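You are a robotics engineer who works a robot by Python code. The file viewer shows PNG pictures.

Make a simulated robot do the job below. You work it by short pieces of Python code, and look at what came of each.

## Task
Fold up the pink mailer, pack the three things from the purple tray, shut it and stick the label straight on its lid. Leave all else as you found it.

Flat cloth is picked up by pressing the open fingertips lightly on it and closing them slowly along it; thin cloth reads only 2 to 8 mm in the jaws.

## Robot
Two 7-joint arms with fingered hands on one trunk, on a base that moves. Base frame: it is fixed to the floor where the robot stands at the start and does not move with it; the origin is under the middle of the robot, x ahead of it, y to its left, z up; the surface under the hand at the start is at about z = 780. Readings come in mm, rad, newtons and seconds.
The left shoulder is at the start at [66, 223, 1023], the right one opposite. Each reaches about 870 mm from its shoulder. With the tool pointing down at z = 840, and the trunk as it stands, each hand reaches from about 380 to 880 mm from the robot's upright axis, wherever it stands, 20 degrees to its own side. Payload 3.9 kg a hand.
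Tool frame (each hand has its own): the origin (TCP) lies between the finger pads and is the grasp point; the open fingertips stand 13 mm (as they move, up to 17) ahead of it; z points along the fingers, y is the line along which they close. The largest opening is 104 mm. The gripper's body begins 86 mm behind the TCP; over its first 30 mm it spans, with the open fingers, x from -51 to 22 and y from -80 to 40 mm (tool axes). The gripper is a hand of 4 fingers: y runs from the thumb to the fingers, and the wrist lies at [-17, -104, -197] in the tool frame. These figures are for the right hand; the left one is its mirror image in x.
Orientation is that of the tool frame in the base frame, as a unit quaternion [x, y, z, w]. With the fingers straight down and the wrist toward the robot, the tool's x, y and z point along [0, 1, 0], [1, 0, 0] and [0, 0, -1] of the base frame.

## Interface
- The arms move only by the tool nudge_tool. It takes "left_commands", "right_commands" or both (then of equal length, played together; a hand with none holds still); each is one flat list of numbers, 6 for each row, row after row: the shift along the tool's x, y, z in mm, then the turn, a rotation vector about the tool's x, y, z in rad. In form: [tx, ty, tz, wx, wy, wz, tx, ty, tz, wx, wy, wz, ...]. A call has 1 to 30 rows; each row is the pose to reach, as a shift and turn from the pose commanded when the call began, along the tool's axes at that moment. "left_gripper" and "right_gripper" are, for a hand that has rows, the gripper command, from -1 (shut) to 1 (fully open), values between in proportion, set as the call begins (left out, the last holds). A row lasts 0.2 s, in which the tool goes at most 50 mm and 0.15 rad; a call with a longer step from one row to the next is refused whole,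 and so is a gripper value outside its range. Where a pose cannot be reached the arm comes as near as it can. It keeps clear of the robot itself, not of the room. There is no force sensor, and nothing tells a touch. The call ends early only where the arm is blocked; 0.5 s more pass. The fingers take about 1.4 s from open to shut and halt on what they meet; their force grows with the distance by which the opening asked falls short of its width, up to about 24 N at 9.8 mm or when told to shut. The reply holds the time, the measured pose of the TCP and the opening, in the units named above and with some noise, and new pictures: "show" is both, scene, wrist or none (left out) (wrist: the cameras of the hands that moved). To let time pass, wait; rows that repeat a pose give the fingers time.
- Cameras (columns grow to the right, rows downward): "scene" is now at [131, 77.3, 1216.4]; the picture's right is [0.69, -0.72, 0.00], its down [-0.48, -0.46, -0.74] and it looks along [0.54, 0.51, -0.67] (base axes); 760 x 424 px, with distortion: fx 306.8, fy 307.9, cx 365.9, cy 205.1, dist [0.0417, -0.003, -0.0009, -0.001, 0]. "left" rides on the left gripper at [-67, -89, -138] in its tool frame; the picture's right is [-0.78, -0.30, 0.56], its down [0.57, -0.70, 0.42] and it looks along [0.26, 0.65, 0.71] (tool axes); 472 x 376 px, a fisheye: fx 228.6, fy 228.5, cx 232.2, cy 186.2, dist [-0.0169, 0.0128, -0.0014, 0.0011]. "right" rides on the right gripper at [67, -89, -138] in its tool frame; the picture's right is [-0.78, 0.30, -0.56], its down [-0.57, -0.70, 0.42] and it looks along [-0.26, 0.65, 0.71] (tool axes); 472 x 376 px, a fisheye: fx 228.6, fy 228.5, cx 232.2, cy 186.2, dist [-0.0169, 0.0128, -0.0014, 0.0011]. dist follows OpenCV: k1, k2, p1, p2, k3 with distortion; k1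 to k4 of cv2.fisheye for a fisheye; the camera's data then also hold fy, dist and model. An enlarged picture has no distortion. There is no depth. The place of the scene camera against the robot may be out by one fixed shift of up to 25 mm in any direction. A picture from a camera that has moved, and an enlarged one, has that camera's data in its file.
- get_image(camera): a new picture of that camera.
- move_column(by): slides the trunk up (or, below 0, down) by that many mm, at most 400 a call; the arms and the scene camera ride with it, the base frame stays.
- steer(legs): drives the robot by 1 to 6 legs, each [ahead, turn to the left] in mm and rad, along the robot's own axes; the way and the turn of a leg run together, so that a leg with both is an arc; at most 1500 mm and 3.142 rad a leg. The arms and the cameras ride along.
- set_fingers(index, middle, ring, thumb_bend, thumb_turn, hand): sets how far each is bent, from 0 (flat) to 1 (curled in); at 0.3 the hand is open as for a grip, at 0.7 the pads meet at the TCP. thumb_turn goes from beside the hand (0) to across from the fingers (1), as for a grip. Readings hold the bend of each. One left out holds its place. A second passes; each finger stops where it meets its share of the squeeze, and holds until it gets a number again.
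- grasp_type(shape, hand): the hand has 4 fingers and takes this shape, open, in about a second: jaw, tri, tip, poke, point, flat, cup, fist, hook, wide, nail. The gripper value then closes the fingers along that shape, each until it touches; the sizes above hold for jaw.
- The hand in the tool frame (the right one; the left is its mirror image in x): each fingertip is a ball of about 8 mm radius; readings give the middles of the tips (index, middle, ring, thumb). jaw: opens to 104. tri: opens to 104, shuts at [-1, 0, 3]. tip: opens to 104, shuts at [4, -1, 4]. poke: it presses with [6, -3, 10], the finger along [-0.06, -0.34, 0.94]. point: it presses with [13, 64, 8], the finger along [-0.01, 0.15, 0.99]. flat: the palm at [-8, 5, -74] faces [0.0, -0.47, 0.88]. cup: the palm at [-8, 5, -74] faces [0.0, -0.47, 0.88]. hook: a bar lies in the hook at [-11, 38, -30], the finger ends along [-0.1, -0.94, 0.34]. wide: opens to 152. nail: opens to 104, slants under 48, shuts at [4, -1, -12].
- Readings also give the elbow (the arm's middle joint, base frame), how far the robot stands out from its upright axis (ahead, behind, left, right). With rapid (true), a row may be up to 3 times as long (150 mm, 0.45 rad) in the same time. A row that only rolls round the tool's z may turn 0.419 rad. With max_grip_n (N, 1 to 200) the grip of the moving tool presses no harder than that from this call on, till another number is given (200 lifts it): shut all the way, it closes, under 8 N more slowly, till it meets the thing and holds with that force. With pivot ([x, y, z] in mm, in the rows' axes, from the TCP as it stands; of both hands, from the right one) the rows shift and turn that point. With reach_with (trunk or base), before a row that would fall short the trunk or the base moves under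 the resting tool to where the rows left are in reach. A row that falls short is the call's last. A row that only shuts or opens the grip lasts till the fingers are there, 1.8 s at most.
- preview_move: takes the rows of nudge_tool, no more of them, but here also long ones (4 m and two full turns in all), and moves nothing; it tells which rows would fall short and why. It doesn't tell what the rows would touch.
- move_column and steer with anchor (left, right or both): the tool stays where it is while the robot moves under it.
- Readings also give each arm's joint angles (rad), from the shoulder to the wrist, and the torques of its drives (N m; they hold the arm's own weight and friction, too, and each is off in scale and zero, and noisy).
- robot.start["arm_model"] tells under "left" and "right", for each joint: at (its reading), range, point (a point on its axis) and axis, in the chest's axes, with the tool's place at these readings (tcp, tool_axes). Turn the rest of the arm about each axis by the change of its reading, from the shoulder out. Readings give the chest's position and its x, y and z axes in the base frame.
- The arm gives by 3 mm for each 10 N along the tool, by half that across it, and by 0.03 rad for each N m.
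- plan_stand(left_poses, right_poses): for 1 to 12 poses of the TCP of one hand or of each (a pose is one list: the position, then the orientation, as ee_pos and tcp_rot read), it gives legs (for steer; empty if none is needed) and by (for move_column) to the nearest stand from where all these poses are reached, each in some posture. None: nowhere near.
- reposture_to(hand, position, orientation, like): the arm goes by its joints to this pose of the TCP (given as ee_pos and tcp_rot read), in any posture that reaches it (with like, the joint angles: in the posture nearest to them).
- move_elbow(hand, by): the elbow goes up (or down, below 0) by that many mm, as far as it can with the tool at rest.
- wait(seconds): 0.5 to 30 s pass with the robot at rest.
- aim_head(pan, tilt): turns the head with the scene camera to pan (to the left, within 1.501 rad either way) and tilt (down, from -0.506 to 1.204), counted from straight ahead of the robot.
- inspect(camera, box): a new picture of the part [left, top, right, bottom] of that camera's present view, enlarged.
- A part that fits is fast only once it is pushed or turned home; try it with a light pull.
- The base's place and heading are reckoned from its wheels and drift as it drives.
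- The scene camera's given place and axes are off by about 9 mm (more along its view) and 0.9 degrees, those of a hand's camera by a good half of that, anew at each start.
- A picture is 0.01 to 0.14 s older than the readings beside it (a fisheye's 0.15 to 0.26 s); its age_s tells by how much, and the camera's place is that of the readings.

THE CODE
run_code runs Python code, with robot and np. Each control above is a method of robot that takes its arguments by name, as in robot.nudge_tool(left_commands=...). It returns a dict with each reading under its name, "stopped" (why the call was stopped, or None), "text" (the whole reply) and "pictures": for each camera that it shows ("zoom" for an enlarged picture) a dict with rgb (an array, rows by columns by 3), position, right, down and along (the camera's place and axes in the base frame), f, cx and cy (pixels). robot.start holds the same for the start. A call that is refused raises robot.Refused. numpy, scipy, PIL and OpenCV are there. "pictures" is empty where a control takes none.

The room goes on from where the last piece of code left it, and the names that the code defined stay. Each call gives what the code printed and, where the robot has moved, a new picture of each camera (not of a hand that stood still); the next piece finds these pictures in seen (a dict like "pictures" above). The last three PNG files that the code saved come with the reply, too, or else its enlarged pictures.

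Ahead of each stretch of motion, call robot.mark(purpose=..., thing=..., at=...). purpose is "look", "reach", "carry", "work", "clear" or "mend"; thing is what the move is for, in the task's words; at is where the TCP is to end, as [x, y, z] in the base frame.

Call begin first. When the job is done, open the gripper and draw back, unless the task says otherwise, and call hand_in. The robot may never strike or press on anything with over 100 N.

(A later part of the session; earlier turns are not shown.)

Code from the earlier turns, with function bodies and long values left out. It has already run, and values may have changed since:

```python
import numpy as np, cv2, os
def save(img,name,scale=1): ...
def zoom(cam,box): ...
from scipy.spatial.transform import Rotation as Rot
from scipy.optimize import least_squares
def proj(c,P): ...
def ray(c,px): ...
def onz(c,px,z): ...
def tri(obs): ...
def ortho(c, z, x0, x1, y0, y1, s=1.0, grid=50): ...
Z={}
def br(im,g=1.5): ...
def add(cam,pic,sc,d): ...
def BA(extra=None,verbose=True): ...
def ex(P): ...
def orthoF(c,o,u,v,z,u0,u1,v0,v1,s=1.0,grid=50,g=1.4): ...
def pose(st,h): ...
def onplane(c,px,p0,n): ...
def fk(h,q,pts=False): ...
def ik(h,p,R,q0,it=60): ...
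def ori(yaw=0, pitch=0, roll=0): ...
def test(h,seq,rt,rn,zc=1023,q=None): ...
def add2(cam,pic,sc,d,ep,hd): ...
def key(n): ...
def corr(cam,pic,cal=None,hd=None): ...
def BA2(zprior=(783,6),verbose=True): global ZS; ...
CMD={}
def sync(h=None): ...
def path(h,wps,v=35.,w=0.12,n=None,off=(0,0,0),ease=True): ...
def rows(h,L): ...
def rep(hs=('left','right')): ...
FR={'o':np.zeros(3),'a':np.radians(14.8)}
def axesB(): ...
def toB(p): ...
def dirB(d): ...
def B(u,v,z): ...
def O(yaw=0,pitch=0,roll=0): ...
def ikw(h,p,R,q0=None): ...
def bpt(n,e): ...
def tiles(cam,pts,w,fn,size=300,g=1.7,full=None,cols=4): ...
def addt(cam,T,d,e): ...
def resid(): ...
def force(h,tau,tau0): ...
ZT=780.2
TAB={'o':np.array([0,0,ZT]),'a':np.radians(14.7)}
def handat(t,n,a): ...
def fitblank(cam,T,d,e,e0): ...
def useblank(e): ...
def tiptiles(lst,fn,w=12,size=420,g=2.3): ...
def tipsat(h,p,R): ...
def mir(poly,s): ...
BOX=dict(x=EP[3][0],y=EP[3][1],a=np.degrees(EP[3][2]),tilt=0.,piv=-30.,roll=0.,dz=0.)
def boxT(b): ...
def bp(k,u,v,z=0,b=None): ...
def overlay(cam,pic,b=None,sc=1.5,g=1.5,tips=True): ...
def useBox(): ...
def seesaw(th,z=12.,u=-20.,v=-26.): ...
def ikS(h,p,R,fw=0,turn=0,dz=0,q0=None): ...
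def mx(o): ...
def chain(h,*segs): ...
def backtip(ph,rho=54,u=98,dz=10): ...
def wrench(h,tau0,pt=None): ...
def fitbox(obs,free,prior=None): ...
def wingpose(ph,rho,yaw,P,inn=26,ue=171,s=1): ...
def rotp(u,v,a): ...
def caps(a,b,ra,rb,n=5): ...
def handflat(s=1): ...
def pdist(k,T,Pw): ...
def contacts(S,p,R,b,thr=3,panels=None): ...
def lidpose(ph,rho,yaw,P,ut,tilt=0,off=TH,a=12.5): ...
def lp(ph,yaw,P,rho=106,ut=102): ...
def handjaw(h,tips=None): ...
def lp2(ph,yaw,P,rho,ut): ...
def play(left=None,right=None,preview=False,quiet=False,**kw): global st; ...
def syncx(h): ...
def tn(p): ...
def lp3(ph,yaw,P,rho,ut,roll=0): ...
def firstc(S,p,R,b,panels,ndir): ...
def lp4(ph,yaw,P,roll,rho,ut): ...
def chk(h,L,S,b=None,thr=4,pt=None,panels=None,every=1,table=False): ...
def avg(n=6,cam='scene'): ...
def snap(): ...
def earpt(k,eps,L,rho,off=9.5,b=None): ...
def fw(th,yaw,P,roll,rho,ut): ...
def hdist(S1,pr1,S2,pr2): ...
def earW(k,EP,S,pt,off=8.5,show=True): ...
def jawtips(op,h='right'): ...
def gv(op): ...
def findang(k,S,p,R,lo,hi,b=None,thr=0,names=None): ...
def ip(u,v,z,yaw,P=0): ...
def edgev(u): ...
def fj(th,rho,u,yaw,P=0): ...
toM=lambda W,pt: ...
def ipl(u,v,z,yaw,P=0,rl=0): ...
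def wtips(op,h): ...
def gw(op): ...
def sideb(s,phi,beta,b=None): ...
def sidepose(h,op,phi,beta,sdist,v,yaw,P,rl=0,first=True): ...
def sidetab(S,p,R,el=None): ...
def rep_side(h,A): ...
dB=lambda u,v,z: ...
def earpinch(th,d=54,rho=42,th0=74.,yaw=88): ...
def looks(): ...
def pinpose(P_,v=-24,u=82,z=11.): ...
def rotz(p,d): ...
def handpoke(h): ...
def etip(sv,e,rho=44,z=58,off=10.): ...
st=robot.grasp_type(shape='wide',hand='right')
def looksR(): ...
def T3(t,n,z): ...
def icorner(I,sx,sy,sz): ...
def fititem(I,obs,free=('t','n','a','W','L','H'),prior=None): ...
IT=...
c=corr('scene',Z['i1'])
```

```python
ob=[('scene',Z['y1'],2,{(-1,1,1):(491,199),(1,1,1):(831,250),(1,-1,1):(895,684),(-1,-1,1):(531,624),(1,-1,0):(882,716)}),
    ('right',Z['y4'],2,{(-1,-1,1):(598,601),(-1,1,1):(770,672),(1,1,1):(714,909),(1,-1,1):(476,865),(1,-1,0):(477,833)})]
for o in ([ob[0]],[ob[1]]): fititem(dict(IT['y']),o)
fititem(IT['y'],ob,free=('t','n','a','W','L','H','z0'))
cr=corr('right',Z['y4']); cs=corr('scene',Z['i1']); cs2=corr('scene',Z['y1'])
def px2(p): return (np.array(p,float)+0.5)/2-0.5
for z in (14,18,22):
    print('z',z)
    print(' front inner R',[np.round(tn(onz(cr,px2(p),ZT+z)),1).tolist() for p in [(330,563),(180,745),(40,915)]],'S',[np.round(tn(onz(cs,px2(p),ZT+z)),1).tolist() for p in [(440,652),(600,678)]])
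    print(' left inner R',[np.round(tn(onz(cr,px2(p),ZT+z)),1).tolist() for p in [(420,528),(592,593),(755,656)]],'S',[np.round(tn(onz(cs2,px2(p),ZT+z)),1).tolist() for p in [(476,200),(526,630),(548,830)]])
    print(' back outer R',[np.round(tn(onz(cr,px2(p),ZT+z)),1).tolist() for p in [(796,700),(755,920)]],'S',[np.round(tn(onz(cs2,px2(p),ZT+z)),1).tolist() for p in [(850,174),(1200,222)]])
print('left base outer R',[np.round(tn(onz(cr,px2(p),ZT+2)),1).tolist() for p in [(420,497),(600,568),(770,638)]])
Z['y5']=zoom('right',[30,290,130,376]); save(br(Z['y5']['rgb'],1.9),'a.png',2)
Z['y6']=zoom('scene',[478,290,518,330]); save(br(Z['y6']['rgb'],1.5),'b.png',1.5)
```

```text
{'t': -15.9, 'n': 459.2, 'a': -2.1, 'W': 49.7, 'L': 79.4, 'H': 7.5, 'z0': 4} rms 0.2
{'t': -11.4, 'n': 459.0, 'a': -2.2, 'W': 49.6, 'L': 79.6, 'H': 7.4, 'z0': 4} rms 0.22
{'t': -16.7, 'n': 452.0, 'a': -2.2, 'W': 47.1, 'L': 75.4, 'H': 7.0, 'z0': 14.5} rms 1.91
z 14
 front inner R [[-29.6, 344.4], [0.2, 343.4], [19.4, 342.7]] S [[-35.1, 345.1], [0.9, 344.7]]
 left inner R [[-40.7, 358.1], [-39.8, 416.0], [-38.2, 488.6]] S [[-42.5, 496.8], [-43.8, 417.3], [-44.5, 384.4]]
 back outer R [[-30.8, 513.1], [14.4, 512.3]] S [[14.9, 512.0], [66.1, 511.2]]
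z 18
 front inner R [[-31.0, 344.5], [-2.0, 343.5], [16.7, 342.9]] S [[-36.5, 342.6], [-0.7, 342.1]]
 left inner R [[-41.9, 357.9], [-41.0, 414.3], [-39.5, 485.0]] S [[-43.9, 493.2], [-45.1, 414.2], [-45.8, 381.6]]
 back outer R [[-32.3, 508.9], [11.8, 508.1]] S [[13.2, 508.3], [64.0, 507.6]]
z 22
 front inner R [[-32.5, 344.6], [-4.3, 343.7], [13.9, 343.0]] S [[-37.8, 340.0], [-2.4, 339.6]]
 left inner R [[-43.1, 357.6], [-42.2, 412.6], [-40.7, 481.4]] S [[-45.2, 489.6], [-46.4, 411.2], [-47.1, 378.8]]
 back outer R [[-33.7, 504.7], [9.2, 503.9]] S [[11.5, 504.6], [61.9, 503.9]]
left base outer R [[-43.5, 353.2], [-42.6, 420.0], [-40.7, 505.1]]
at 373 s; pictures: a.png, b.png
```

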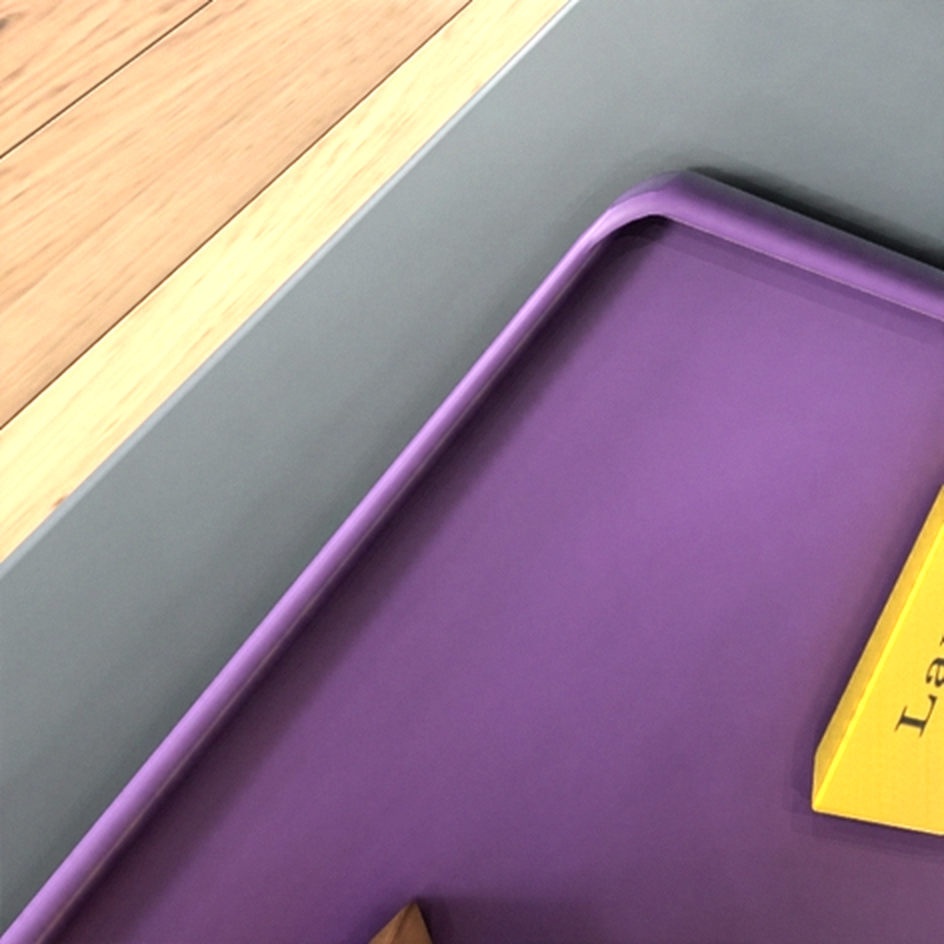

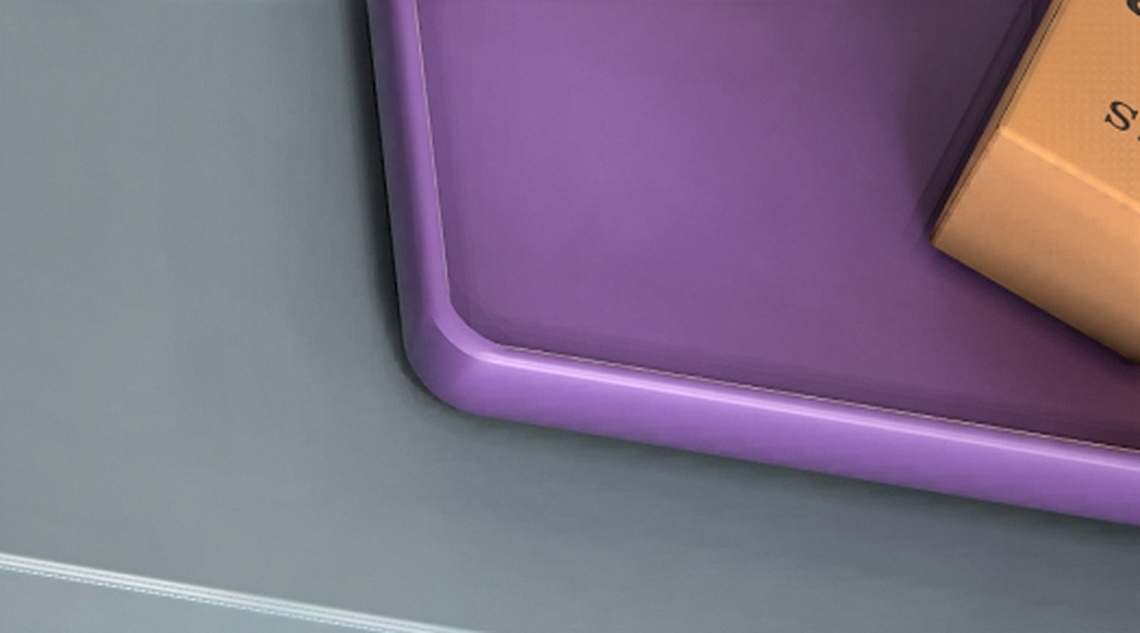

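```python
IT['y'].update(t=-12.0,n=459.0,a=-2.2,W=49.7,L=79.6,H=7.5,z0=4)
def OT(yaw=0,pitch=0,roll=0): return ori(yaw+np.degrees(TAB['a']),pitch,roll)
BOX['x'],BOX['y']=B(-7,0,0)[:2]; useBox()
rep()
def grasp_pose(I,yaw,ztcp,xo=-4,pitch=0,roll=0):
    R=OT(yaw,pitch,roll); c=T3(I['t'],I['n'],ztcp); return c-R[:,0]*xo,R
pg,Rg=grasp_pose(IT['o'],90+IT['o']['a'],23)
SR=handjaw('right',jawtips(66)); SL=handjaw('left')
p,R=CMD['right']
R1=path('right',[(p+dB(0,-6,45),R),(p+dB(12,-12,82),O(88,4)),(p+dB(80,-15,92),O(80,2)),(pg+[0,0,70]+dB(-40,0,0),O(63,0)),(pg+[0,0,48],Rg)],v=36)
chk('right',R1,SR,thr=8)
pl,Rl=CMD['left']; print(toB(pl))
L1=path('left',[(pl+dB(3,-12,40),O(-84,0,5)),(B(-45,0,105),O(-84,0)),(B(-110,-15,135),O(-80,-5)),(B(-185,-25,140),O(-75,-10))],n=len(R1))
chk('left',L1,SL,thr=8)
play(left=L1,right=R1,preview=True)
```

```text
left tcp [-34.5  29.   23. ] meas-cmd [-0.5  1.  -1. ] rot [-0.001  0.003 -0.003] gap 80.1 elbow [-305. -309.  255.] q [ 0.81  0.61 -0.84  1.41  1.35 -1.01 -0.89]
   tips [[13.2, 24.0, 17.1], [11.2, 45.0, 20.8], [10.0, 67.4, 28.4], [-83.2, 24.3, 20.8]] bend [0.39, 0.39, 0.39, 0.39, 0.99] tau [18.45, 3.13, 5.51, 6.27, -0.52, 0.33, 0.06]
right tcp [120.8   4.7  24.5] meas-cmd [0.3 0.7 0. ] rot [-0.005 -0.002  0.   ] gap 51.0 elbow [ 381. -273.  311.] q [ 1.02  0.71 -1.11  1.34  1.66 -1.09 -0.9 ]
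   tips [[88.6, -4.9, 16.4], [88.4, 15.3, 16.2], [88.2, 37.1, 19.6], [154.5, 3.6, 27.2]] bend [0.51, 0.51, 0.5, 0.5, 1.0] tau [17.22, 4.45, 7.52, 2.0, -0.3, 0.28, 0.12]
0 [120   1  49] e0 q4 1.41 el [ 387 -278  303] {}
1 [121  -3  77] e0 q4 1.48 el [ 397 -280  312] {}
2 [132  -8 106] e0 q4 1.56 el [ 416 -289  320] {}
3 [161 -10 114] e0 q4 1.62 el [ 438 -306  321] {}
4 [201 -11 116] e0 q4 1.65 el [ 460 -327  320] {}
5 [237 -14 113] e0 q4 1.68 el [ 477 -349  317] {}
6 [271 -16 105] e0 q4 1.70 el [ 490 -370  311] {}
7 [302 -18  95] e0 q4 1.70 el [ 498 -388  304] {}
8 [327 -18  84] e0 q4 1.67 el [ 500 -399  296] {}
9 [348 -18  71] e0 q4 1.63 el [ 500 -405  289] {}
[-34.  28.  24.]
0 [-31  23  42] e0 q4 1.43 el [-308 -303  264] {'ring-Bk': 6.7}
1 [-31  17  62] e0 q4 1.46 el [-314 -299  276] {}
2 [-36   8  86] e0 q4 1.50 el [-323 -297  290] {}
3 [-46  -1 107] e0 q4 1.53 el [-334 -298  302] {}
4 [-67  -8 121] e0 q4 1.60 el [-355 -312  304] {}
5 [-95 -13 132] e0 q4 1.65 el [-373 -329  303] {}
6 [-121  -17  136] e0 q4 1.67 el [-386 -346  299] {}
7 [-144  -20  138] e0 q4 1.68 el [-396 -362  293] {}
8 [-166  -23  140] e0 q4 1.69 el [-403 -375  288] {}
9 [-185  -25  140] e0 q4 1.68 el [-407 -385  283] {}
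10 rows; every row is in reach
at 373 s; pictures: scene
```

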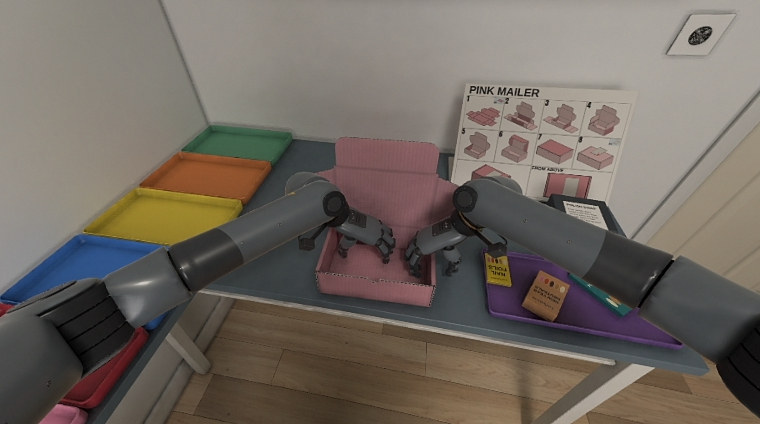

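```python
IT['o']['t']+=3.5
pg,Rg=grasp_pose(IT['o'],90+IT['o']['a'],23)
R1=path('right',[(p+dB(0,-6,45),R),(p+dB(12,-12,82),O(88,4)),(p+dB(80,-15,92),O(80,2)),(pg+[0,0,70]+dB(-40,0,0),O(63,0)),(pg+[0,0,42],Rg)],n=12)
L1=path('left',[(pl+dB(3,-12,40),O(-84,0,5)),(B(-45,0,105),O(-84,0)),(B(-110,-15,135),O(-80,-5)),(B(-185,-25,140),O(-75,-10))],n=12)
robot.mark(purpose='reach',thing='orange box in the purple tray',at=pg.tolist())
play(left=L1,right=R1,right_gripper=gw(84))
Z['o1']=zoom('right',[110,90,370,376]); save(br(Z['o1']['rgb'],1.8),'a.png',2)
Z['z2']=zoom('scene',[290,130,490,320]); save(overlay('scene',Z['z2'],sc=2),'c.png')
```

```text
rows 12 took 2.7
left tcp [-185.5  -25.5  140.4] meas-cmd [-0.5 -0.5  0.4] rot [0.003 0.004 0.   ] gap 80.1 elbow [-411. -386.  293.] q [ 0.57  1.03 -0.43  1.69  1.78 -1.22 -0.88]
   tips [[-137.3, -23.7, 144.4], [-142.7, -3.0, 144.5], [-148.4, 19.7, 148.4], [-231.6, -38.1, 129.7]] bend [0.39, 0.39, 0.39, 0.39, 0.99] tau [16.44, 6.57, 6.13, 4.39, -0.13, 0.29, 0.11]
right tcp [351.1 -18.2  66.3] meas-cmd [-0.  -0.1  1.3] rot [-0.004 -0.    -0.007] gap 82.2 elbow [ 515. -391.  360.] q [ 0.7   1.31 -0.88  1.62  1.87 -0.87 -0.78]
   tips [[303.3, -2.4, 62.2], [314.4, 17.0, 62.0], [326.1, 37.7, 65.1], [395.0, -44.4, 63.1]] bend [0.38, 0.38, 0.38, 0.39, 0.99] tau [12.93, 9.79, 8.38, 1.44, -0.45, 0.55, 0.19]
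at 376 s; pictures: scene, right, left, a.png, c.png
```

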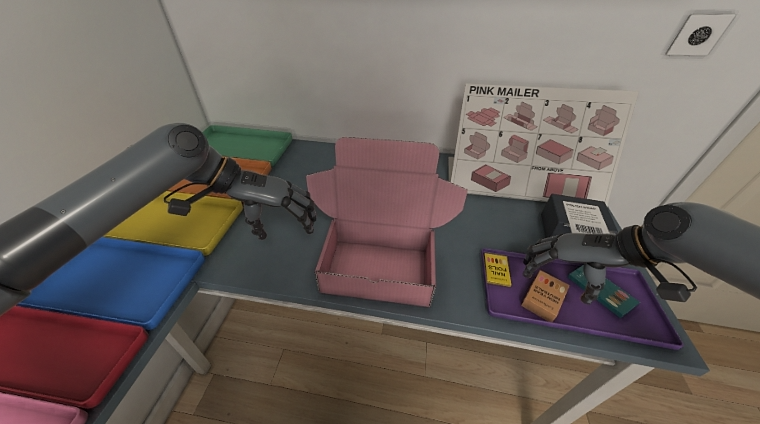

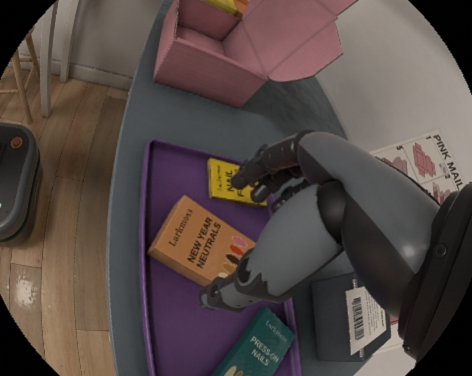

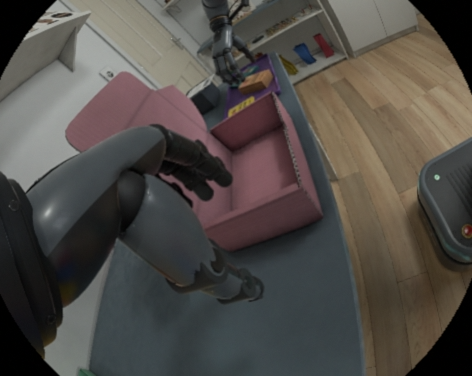

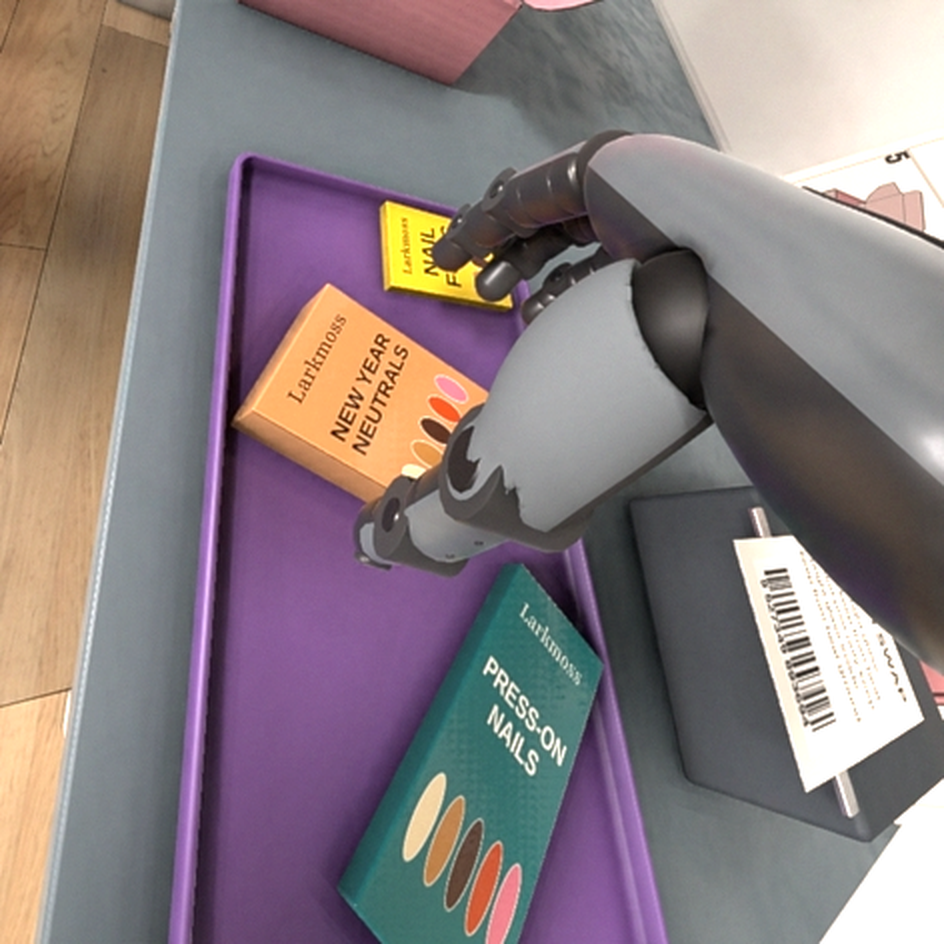

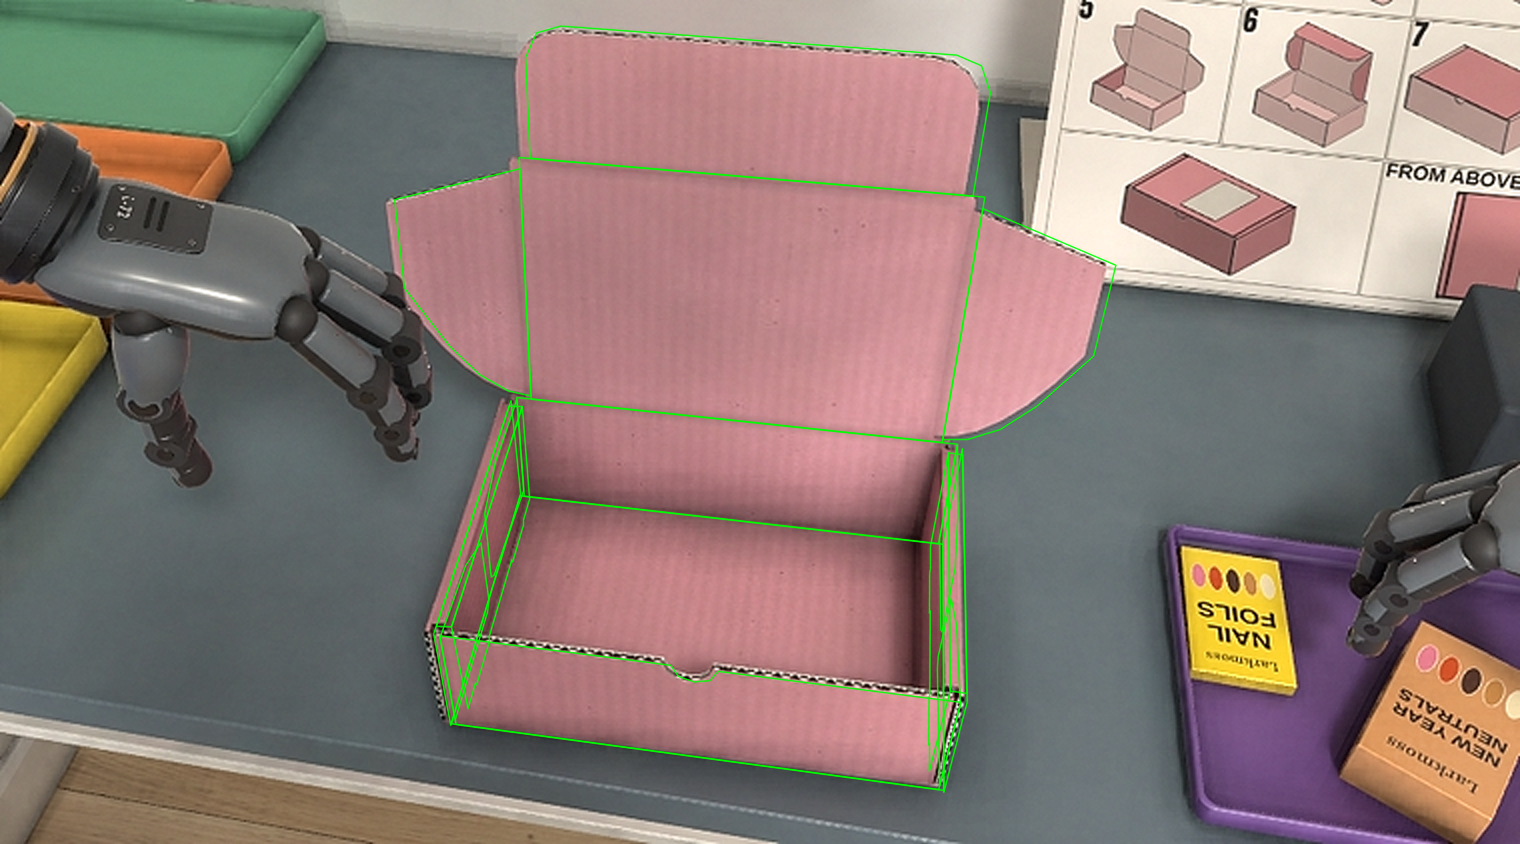

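```python
Z['tb1']=zoom('left',[215,105,300,190]); save(br(Z['tb1']['rgb'],2.6),'a.png',2)
Z['tb2']=zoom('scene',[315,225,365,290]); save(br(Z['tb2']['rgb'],1.9),'b.png',2)
Z['tb3']=zoom('scene',[400,225,450,300]); save(br(Z['tb3']['rgb'],1.9),'c.png',2)
```

```text
at 376 s; pictures: a.png, b.png, c.png
```

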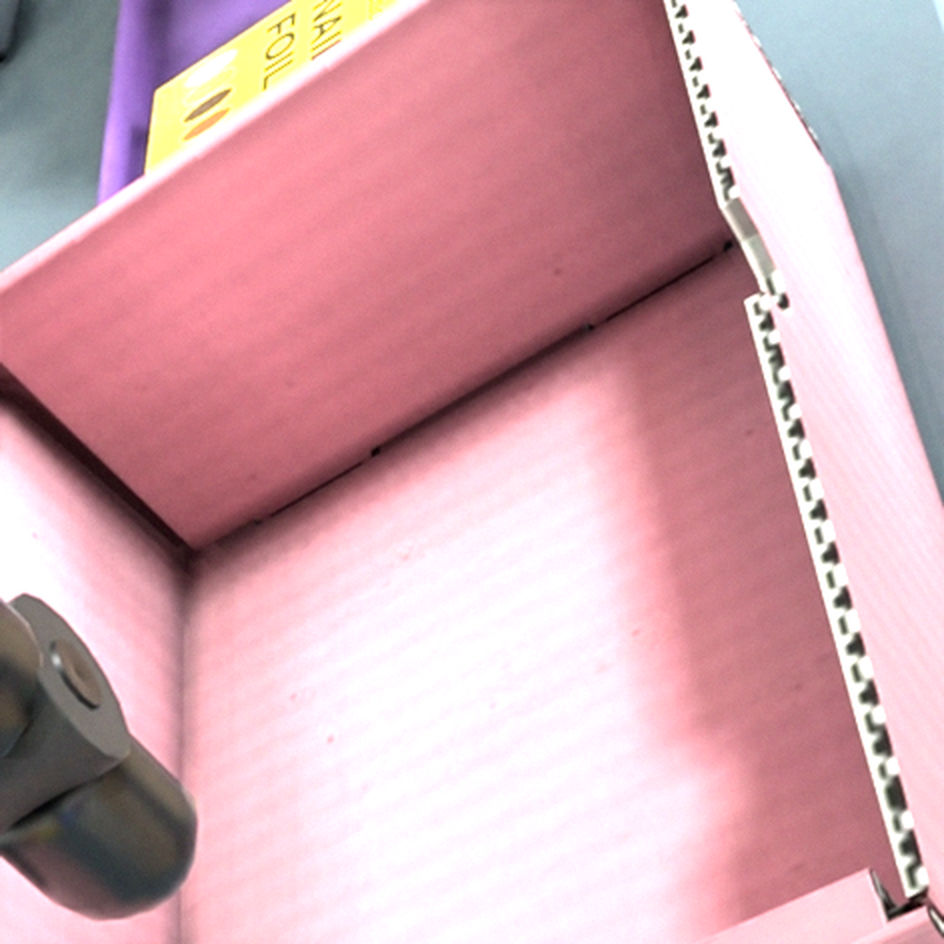

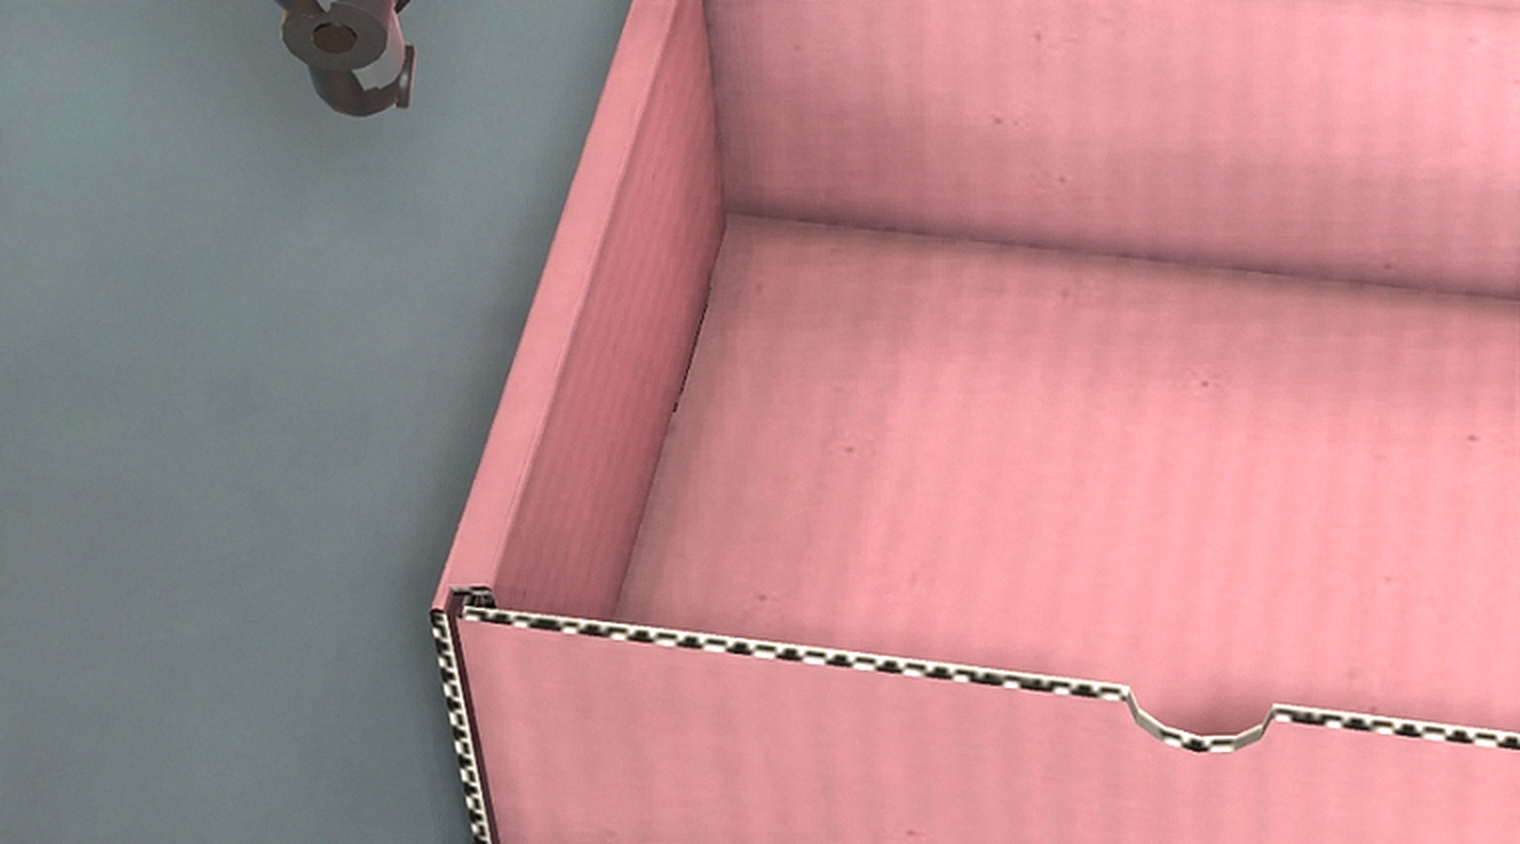

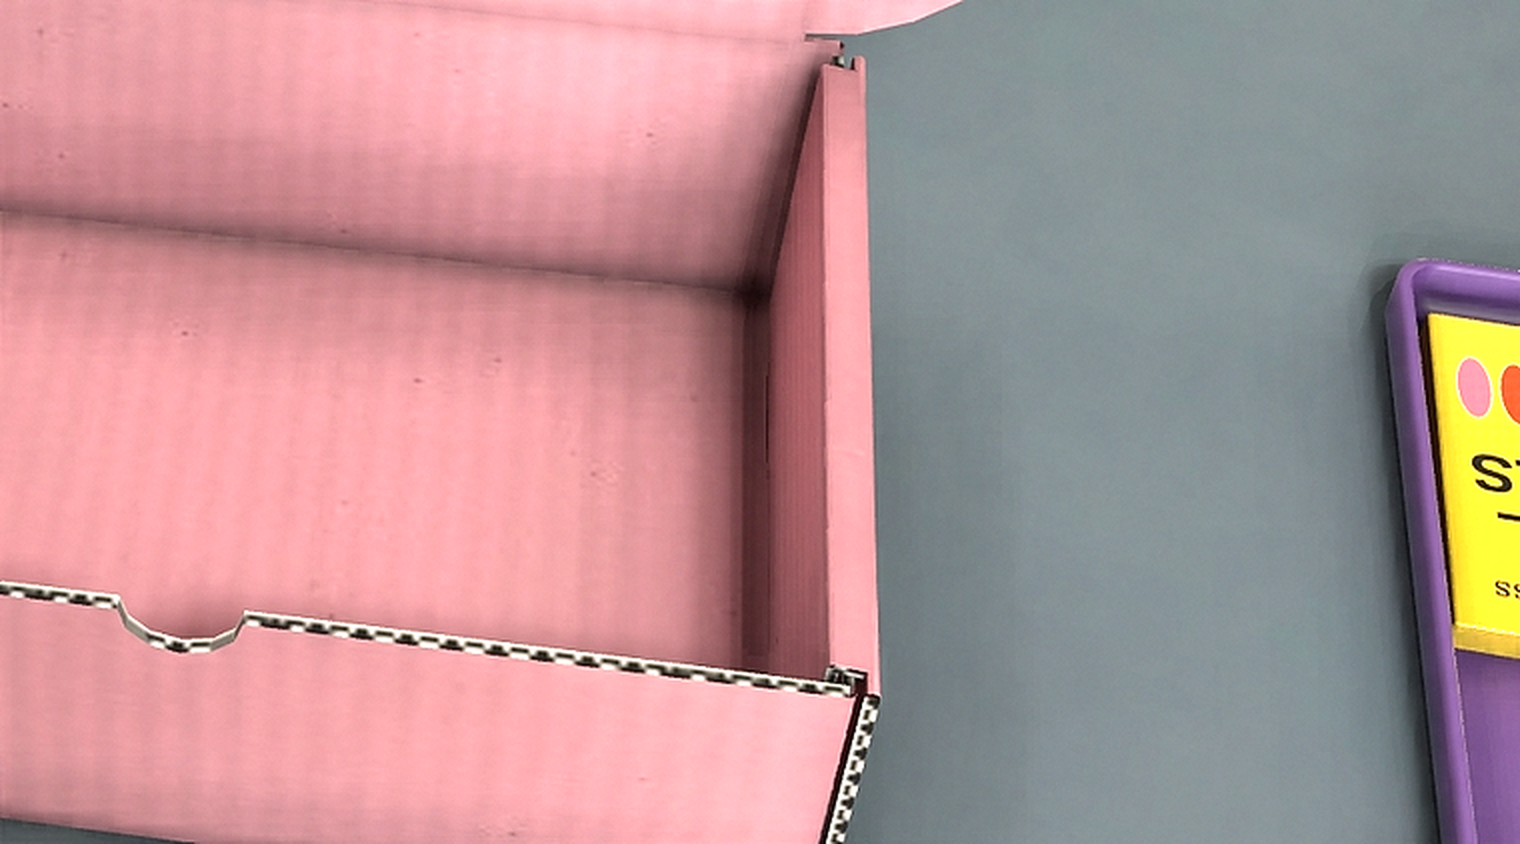

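```python
Z['t1']=zoom('right',[200,300,320,376]); save(br(Z['t1']['rgb'],1.8),'a.png',2)
Z['lb1']=zoom('right',[315,255,415,365]); save(br(Z['lb1']['rgb'],1.5),'b.png',2)
Z['lb2']=zoom('scene',[535,185,645,325]); save(br(Z['lb2']['rgb'],1.3),'c.png',2)
```

```text
at 376 s; pictures: a.png, b.png, c.png
```

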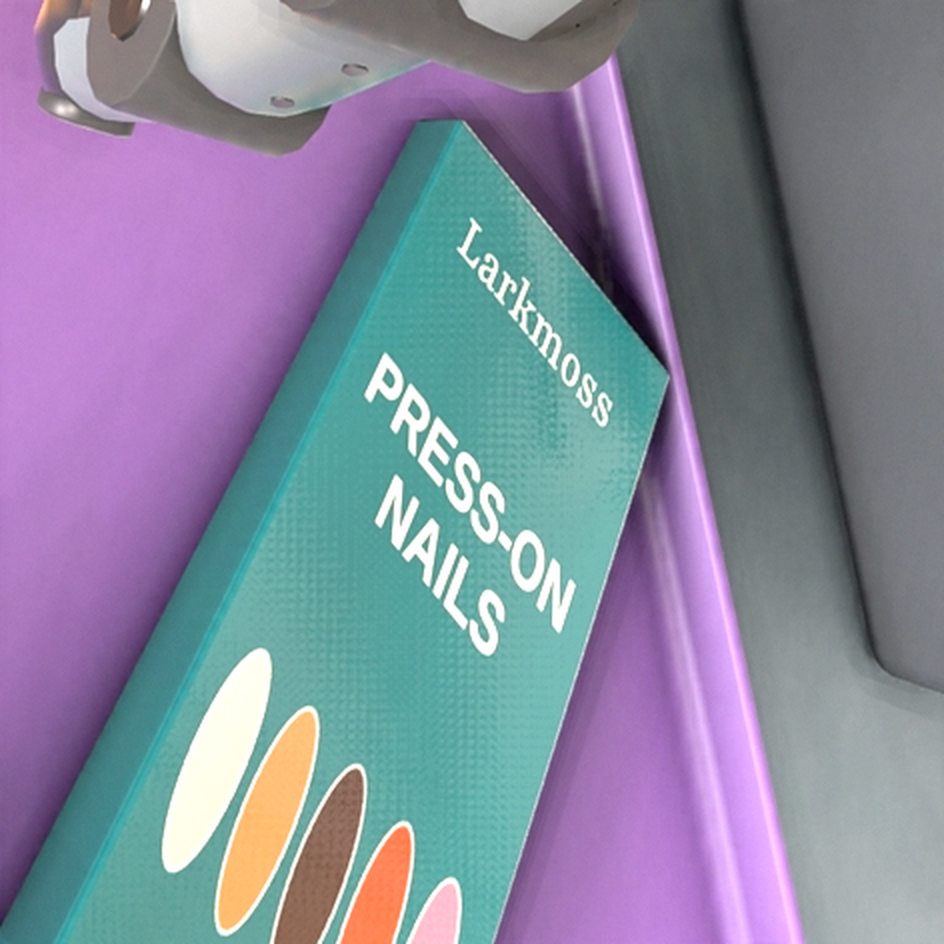

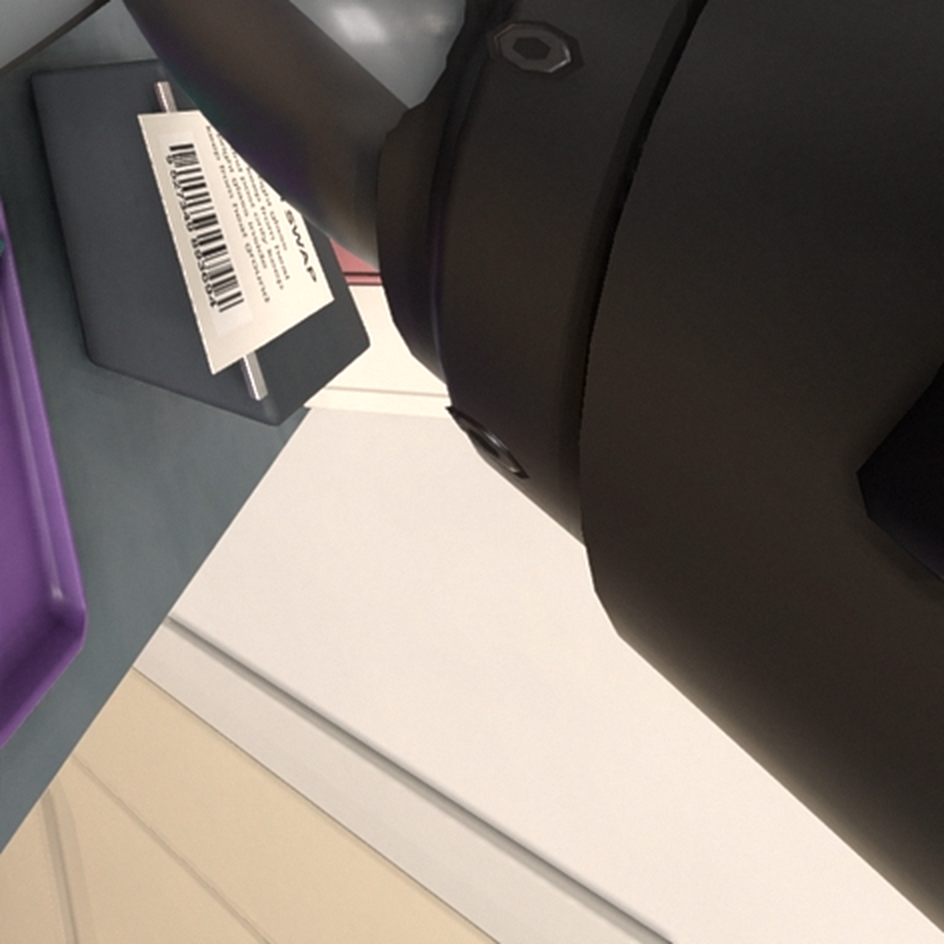

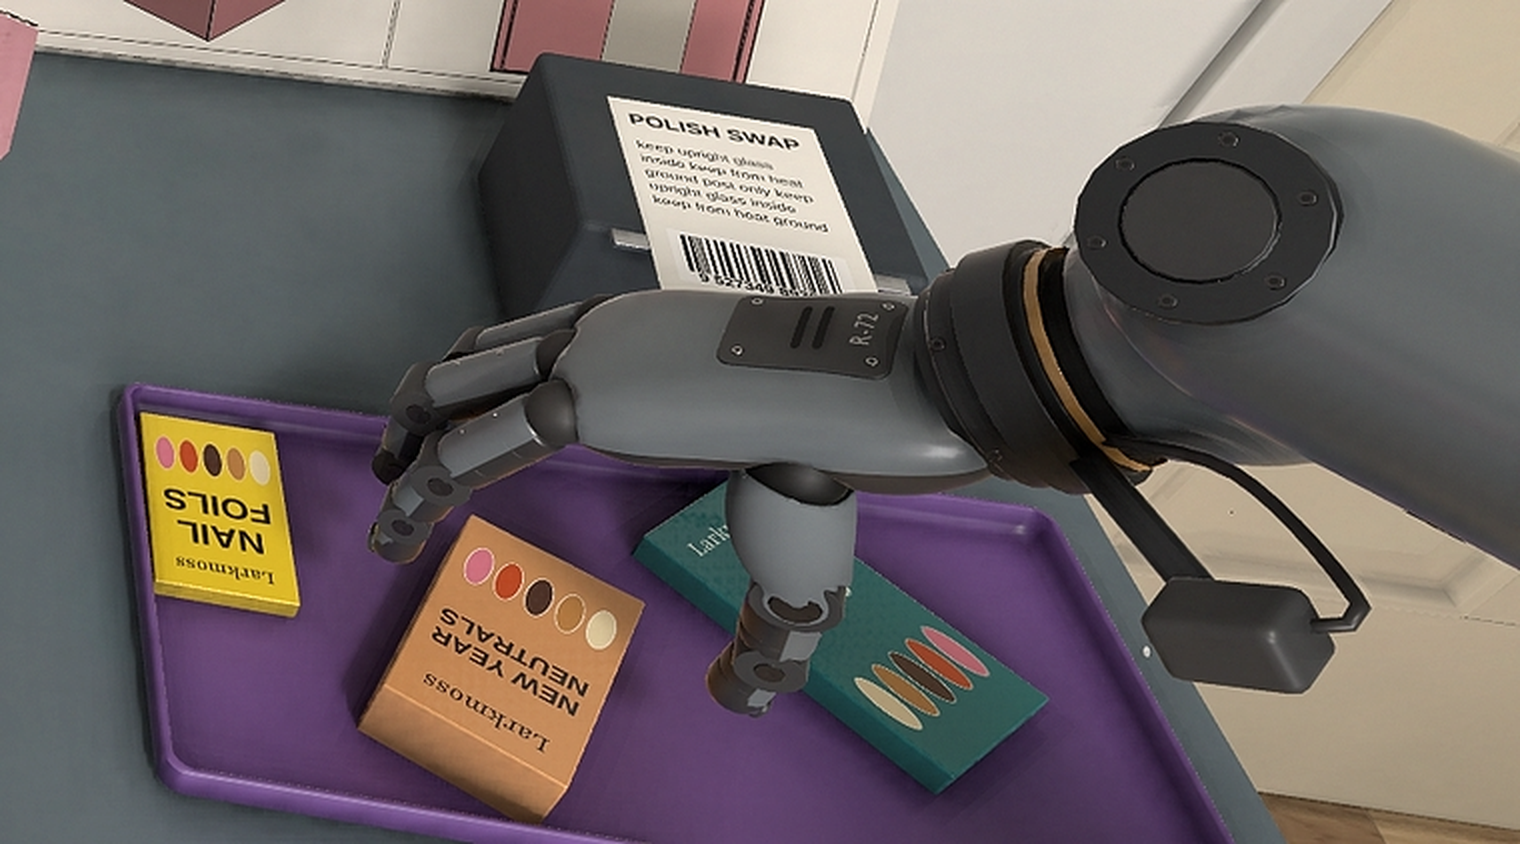

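```python
J=dict(IT['o']); fititem(J,[('right',Z['o1'],2,{(-1,-1,1):(329,284),(1,-1,1):(244,405),(1,-1,0):(231,424)})],prior={'L':0.1,'W':1,'H':1})
J2=dict(IT['t']); fititem(J2,[('right',Z['o1'],2,{(-1,1,1):(523,566),(1,1,1):(603,658),(-1,-1,1):(353,898),(-1,-1,0):(338,888),(-1,1,0):(503,566)})])
J3=dict(IT['t']); fititem(J3,[('scene',Z['lb2'],2,{(-1,1,1):(641,537),(-1,1,0):(633,555),(-1,-1,1):(952,775),(-1,-1,0):(937,795),(1,-1,1):(1048,697)})])
J4=dict(IT['y']); fititem(J4,[('right',Z['o1'],2,{(-1,-1,1):(385,201),(1,-1,1):(387,283),(1,-1,0):(384,291),(1,1,0):(512,311)})],prior={'L':0.3,'W':0.3,'H':0.3})
for nm,a,b in [('BR',(333,298),(815,128))]:
    P,e=tri([(corr('right',Z['lb1']),px2(a)),(corr('scene',Z['lb2']),px2(b))]); print(nm,np.round(tn(P),1),P[2]-ZT,e)
P,e=tri([(corr('right',Z['lb1']),px2((163,82))),(corr('scene',Z['lb2']),px2((611,233)))]); print('bar L',np.round(tn(P),1),P[2]-ZT,e)
fitbox([('scene',Z['z2'],2,{('lid',-107.8,292):(511,159),('lid',107.8,292):(977,198),('wL',-171,263.5):(388,204),('wR',171,263.5):(1106,266),('wR',171,212):(1088,350),('F',-10.5,-146.4,-1.5):(664,660),('F',10.5,-146.4,-1.5):(714,667),('F',-115.6,-146.4,-1.5):(433,631),('F',115.6,-146.4,-1.5):(950,693),('Bk',115.6,148):(950,444),('tuck',0,359):(750,42)})],['x','y','a','F','Bk','lid','tuck','wL','wR'],prior={'F':1,'Bk':1})
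useBox()
```

```text
{'t': 76.7, 'n': 397.4, 'a': -32.5, 'W': 57.7, 'L': 89.6, 'H': 24.1, 'z0': 4} rms 0.85
{'t': 195.8, 'n': 438.6, 'a': 39.4, 'W': 53.5, 'L': 107.1, 'H': 10.7, 'z0': 4} rms 1.29
{'t': 191.1, 'n': 444.7, 'a': 40.4, 'W': 57.7, 'L': 109.5, 'H': 10.4, 'z0': 4} rms 0.59
{'t': -6.5, 'n': 455.7, 'a': -2.4, 'W': 49.6, 'L': 79.8, 'H': 7.4, 'z0': 4} rms 1.52
BR [237.  659.3] 62.248876293087164 [1.430076827894692, 1.4300768278946168]
bar L [135.9 581. ] 60.23311184473857 [0.3026147273245752, 0.30261472732452904]
{'x': 326.7, 'y': 378.7, 'a': 15.9, 'F': 90.7, 'Bk': 87.4, 'lid': -2.3, 'tuck': -1.8, 'wL': 3.0, 'wR': -0.9} origin in frame [-3.1  2.4] rms 0.9
at 376 s; pictures: none, as the robot has not moved
```

```python
IT['o'].update(t=75.5,n=401.5,a=-30.5,z0=2); IT['t'].update(t=195.5,n=444,a=39.8,W=56,L=109,H=11,z0=2)
pg,Rg=grasp_pose(IT['o'],90+IT['o']['a'],22,pitch=5)
pg=pg+Rg[:,2]*0-np.r_[Rg[:2,2]*7,0]
R1=path('right',[(pg+[0,0,20],Rg),(pg,Rg)],n=4)
robot.mark(purpose='reach',thing='orange box in the purple tray',at=pg.tolist())
play(right=R1,quiet=True)
play(right=[(pg,Rg)],right_gripper=-1,max_grip_n=12)
Z['o2']=zoom('right',[110,150,300,340]); save(br(Z['o2']['rgb'],1.8),'a.png',2)
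```

```text
rows 1 took 1.7
right tcp [357.3 -22.4  22.7] meas-cmd [ 1.3 -1.   0.7] rot [-0.002 -0.001 -0.006] gap 53.6 elbow [ 508. -377.  345.] q [ 0.72  1.24 -0.97  1.57  1.75 -0.85 -0.72]
   tips [[322.5, -13.2, 15.9], [332.8, 5.7, 16.1], [344.6, 25.0, 18.8], [386.8, -41.3, 23.3]] bend [0.49, 0.49, 0.49, 0.5, 1.0] tau [12.94, 10.24, 9.24, 1.86, -0.5, 0.67, 0.19]
at 379 s; pictures: scene, right, a.png
```

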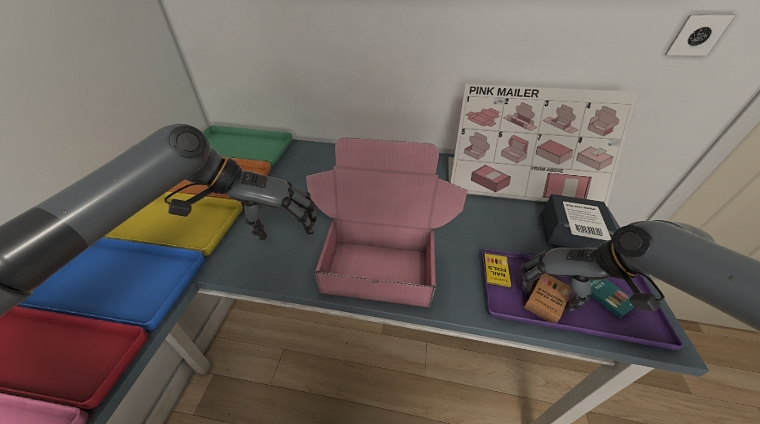

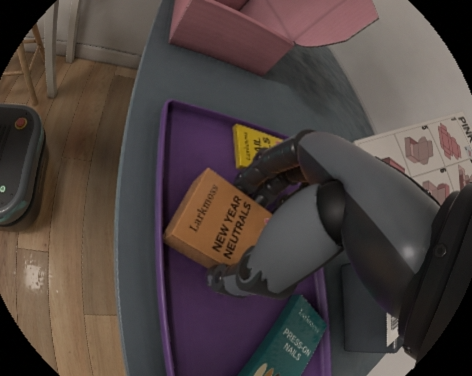

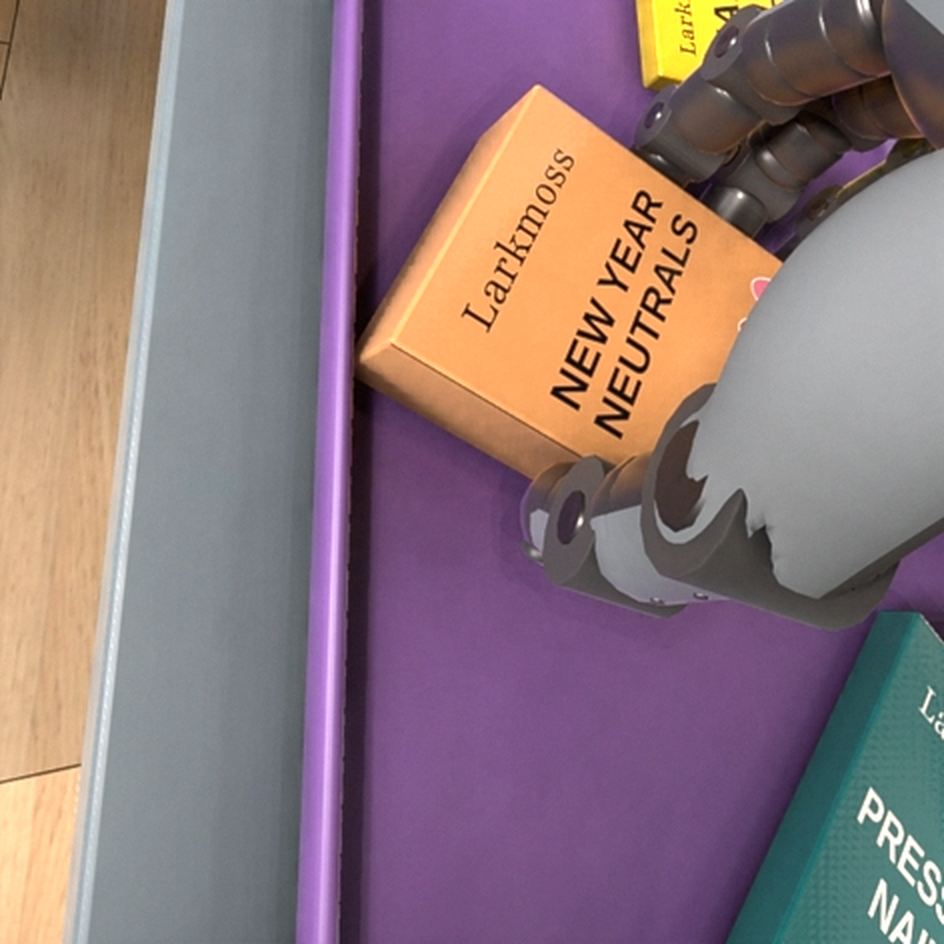

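```python
J=dict(IT['o']); fititem(J,[('right',Z['o2'],2,{(-1,-1,1):(538,85),(1,-1,1):(391,344),(1,-1,0):(356,368)})],prior={'L':0.1,'W':1,'H':1})
def place_pose(I,pg,Rg,u,v,yawB,z0):
    """hand pose that takes item I (held from pg,Rg) to box coords u,v with its long axis yawB from +v"""
    da=np.radians(yawB)+FR['a']-(np.radians(I['a'])+TAB['a']); Rz=Rot.from_rotvec([0,0,da]).as_matrix()
    return B(u,v,z0)+Rz@(pg-T3(I['t'],I['n'],I['z0'])),Rz@Rg
pm,Rm=pose(st,'right'); print('mid of tips',tn(pm+Rm@np.array([0,0,7])))
I=dict(IT['o'],t=(J['t']+75.5)/2,n=(J['n']+401.5)/2,a=(J['a']-30.5)/2)
pp,Rp=place_pose(I,pg,Rg,47,0,0,3.0)
print(toB(pp))
R1=path('right',[(pg+[0,0,35],Rg),(pg+dB(-45,3,85),O(66,5)),(pp+dB(150,0,108),O(79,5)),(pp+dB(50,0,104),Rp),(pp+dB(6,0,88),Rp),(pp+dB(0,0,55),Rp)],n=15)
SR=handjaw('right'); chk('right',R1+[(pp+[0,0,25],Rp),(pp,Rp)],SR,thr=8)
for p_,R_ in R1:
    C=[toB(p_+R_@Rg.T@(icorner(I,sx,sy,0)-pg)) for sx in(-1,1) for sy in (-1,1)]; C=np.array(C); print(np.round([C[:,0].min(),C[:,0].max(),C[:,1].min(),C[:,1].max(),C[:,2].min()]))
```

```text
{'t': 74.1, 'n': 398.8, 'a': -29.7, 'W': 58.5, 'L': 89.6, 'H': 24.5, 'z0': 2} rms 0.57
mid of tips [ 74.794 397.033]
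[46.291 -2.494 23.   ]
0 [356 -21  43] e0 q4 1.59 el [ 507 -391  321] {}
1 [355 -21  64] e0 q4 1.62 el [ 506 -395  314] {}
2 [341 -21  86] e0 q4 1.64 el [ 504 -389  317] {}
3 [317 -19 104] e0 q4 1.67 el [ 501 -379  323] {}
4 [293 -16 114] e0 q4 1.68 el [ 494 -366  328] {}
5 [264 -12 122] e0 q4 1.67 el [ 484 -350  332] {}
6 [233  -7 128] e0 q4 1.65 el [ 471 -332  335] {}
7 [201  -3 131] e0 q4 1.62 el [ 455 -315  336] {}
8 [170  -1 131] e0 q4 1.59 el [ 438 -301  336] {}
9 [139  -2 130] e0 q4 1.57 el [ 421 -288  335] {}
10 [110  -2 128] e0 q4 1.53 el [ 402 -276  334] {}
11 [ 83  -2 125] e0 q4 1.49 el [ 384 -267  332] {}
12 [ 57  -2 116] e0 q4 1.46 el [ 366 -260  327] {}
13 [ 49  -2 101] e0 q4 1.43 el [ 358 -260  319] {}
14 [46 -2 78] e0 q4 1.39 el [ 352 -263  307] {}
15 [46 -2 48] e0 q4 1.34 el [ 344 -267  291] {}
16 [46 -2 23] e0 q4 1.29 el [ 336 -271  279] {'index-floor': 4.9, 'middle-floor': 5.1, 'ring-floor': 7.8}
[310. 406. -73.  34.  23.]
[309. 405. -73.  34.  44.]
[296. 389. -72.  34.  66.]
[274. 364. -70.  36.  84.]
[252. 338. -66.  38.  94.]
[224. 307. -61.  42. 102.]
[195. 273. -55.  46. 108.]
[165. 239. -50.  49. 111.]
[136. 206. -47.  49. 111.]
[108. 173. -46.  48. 110.]
[ 81. 141. -45.  46. 108.]
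[ 54. 112. -45.  45. 105.]
[ 29.  87. -45.  45.  96.]
[ 21.  78. -45.  45.  81.]
[ 18.  76. -45.  45.  58.]
at 379 s; pictures: none, as the robot has not moved
```

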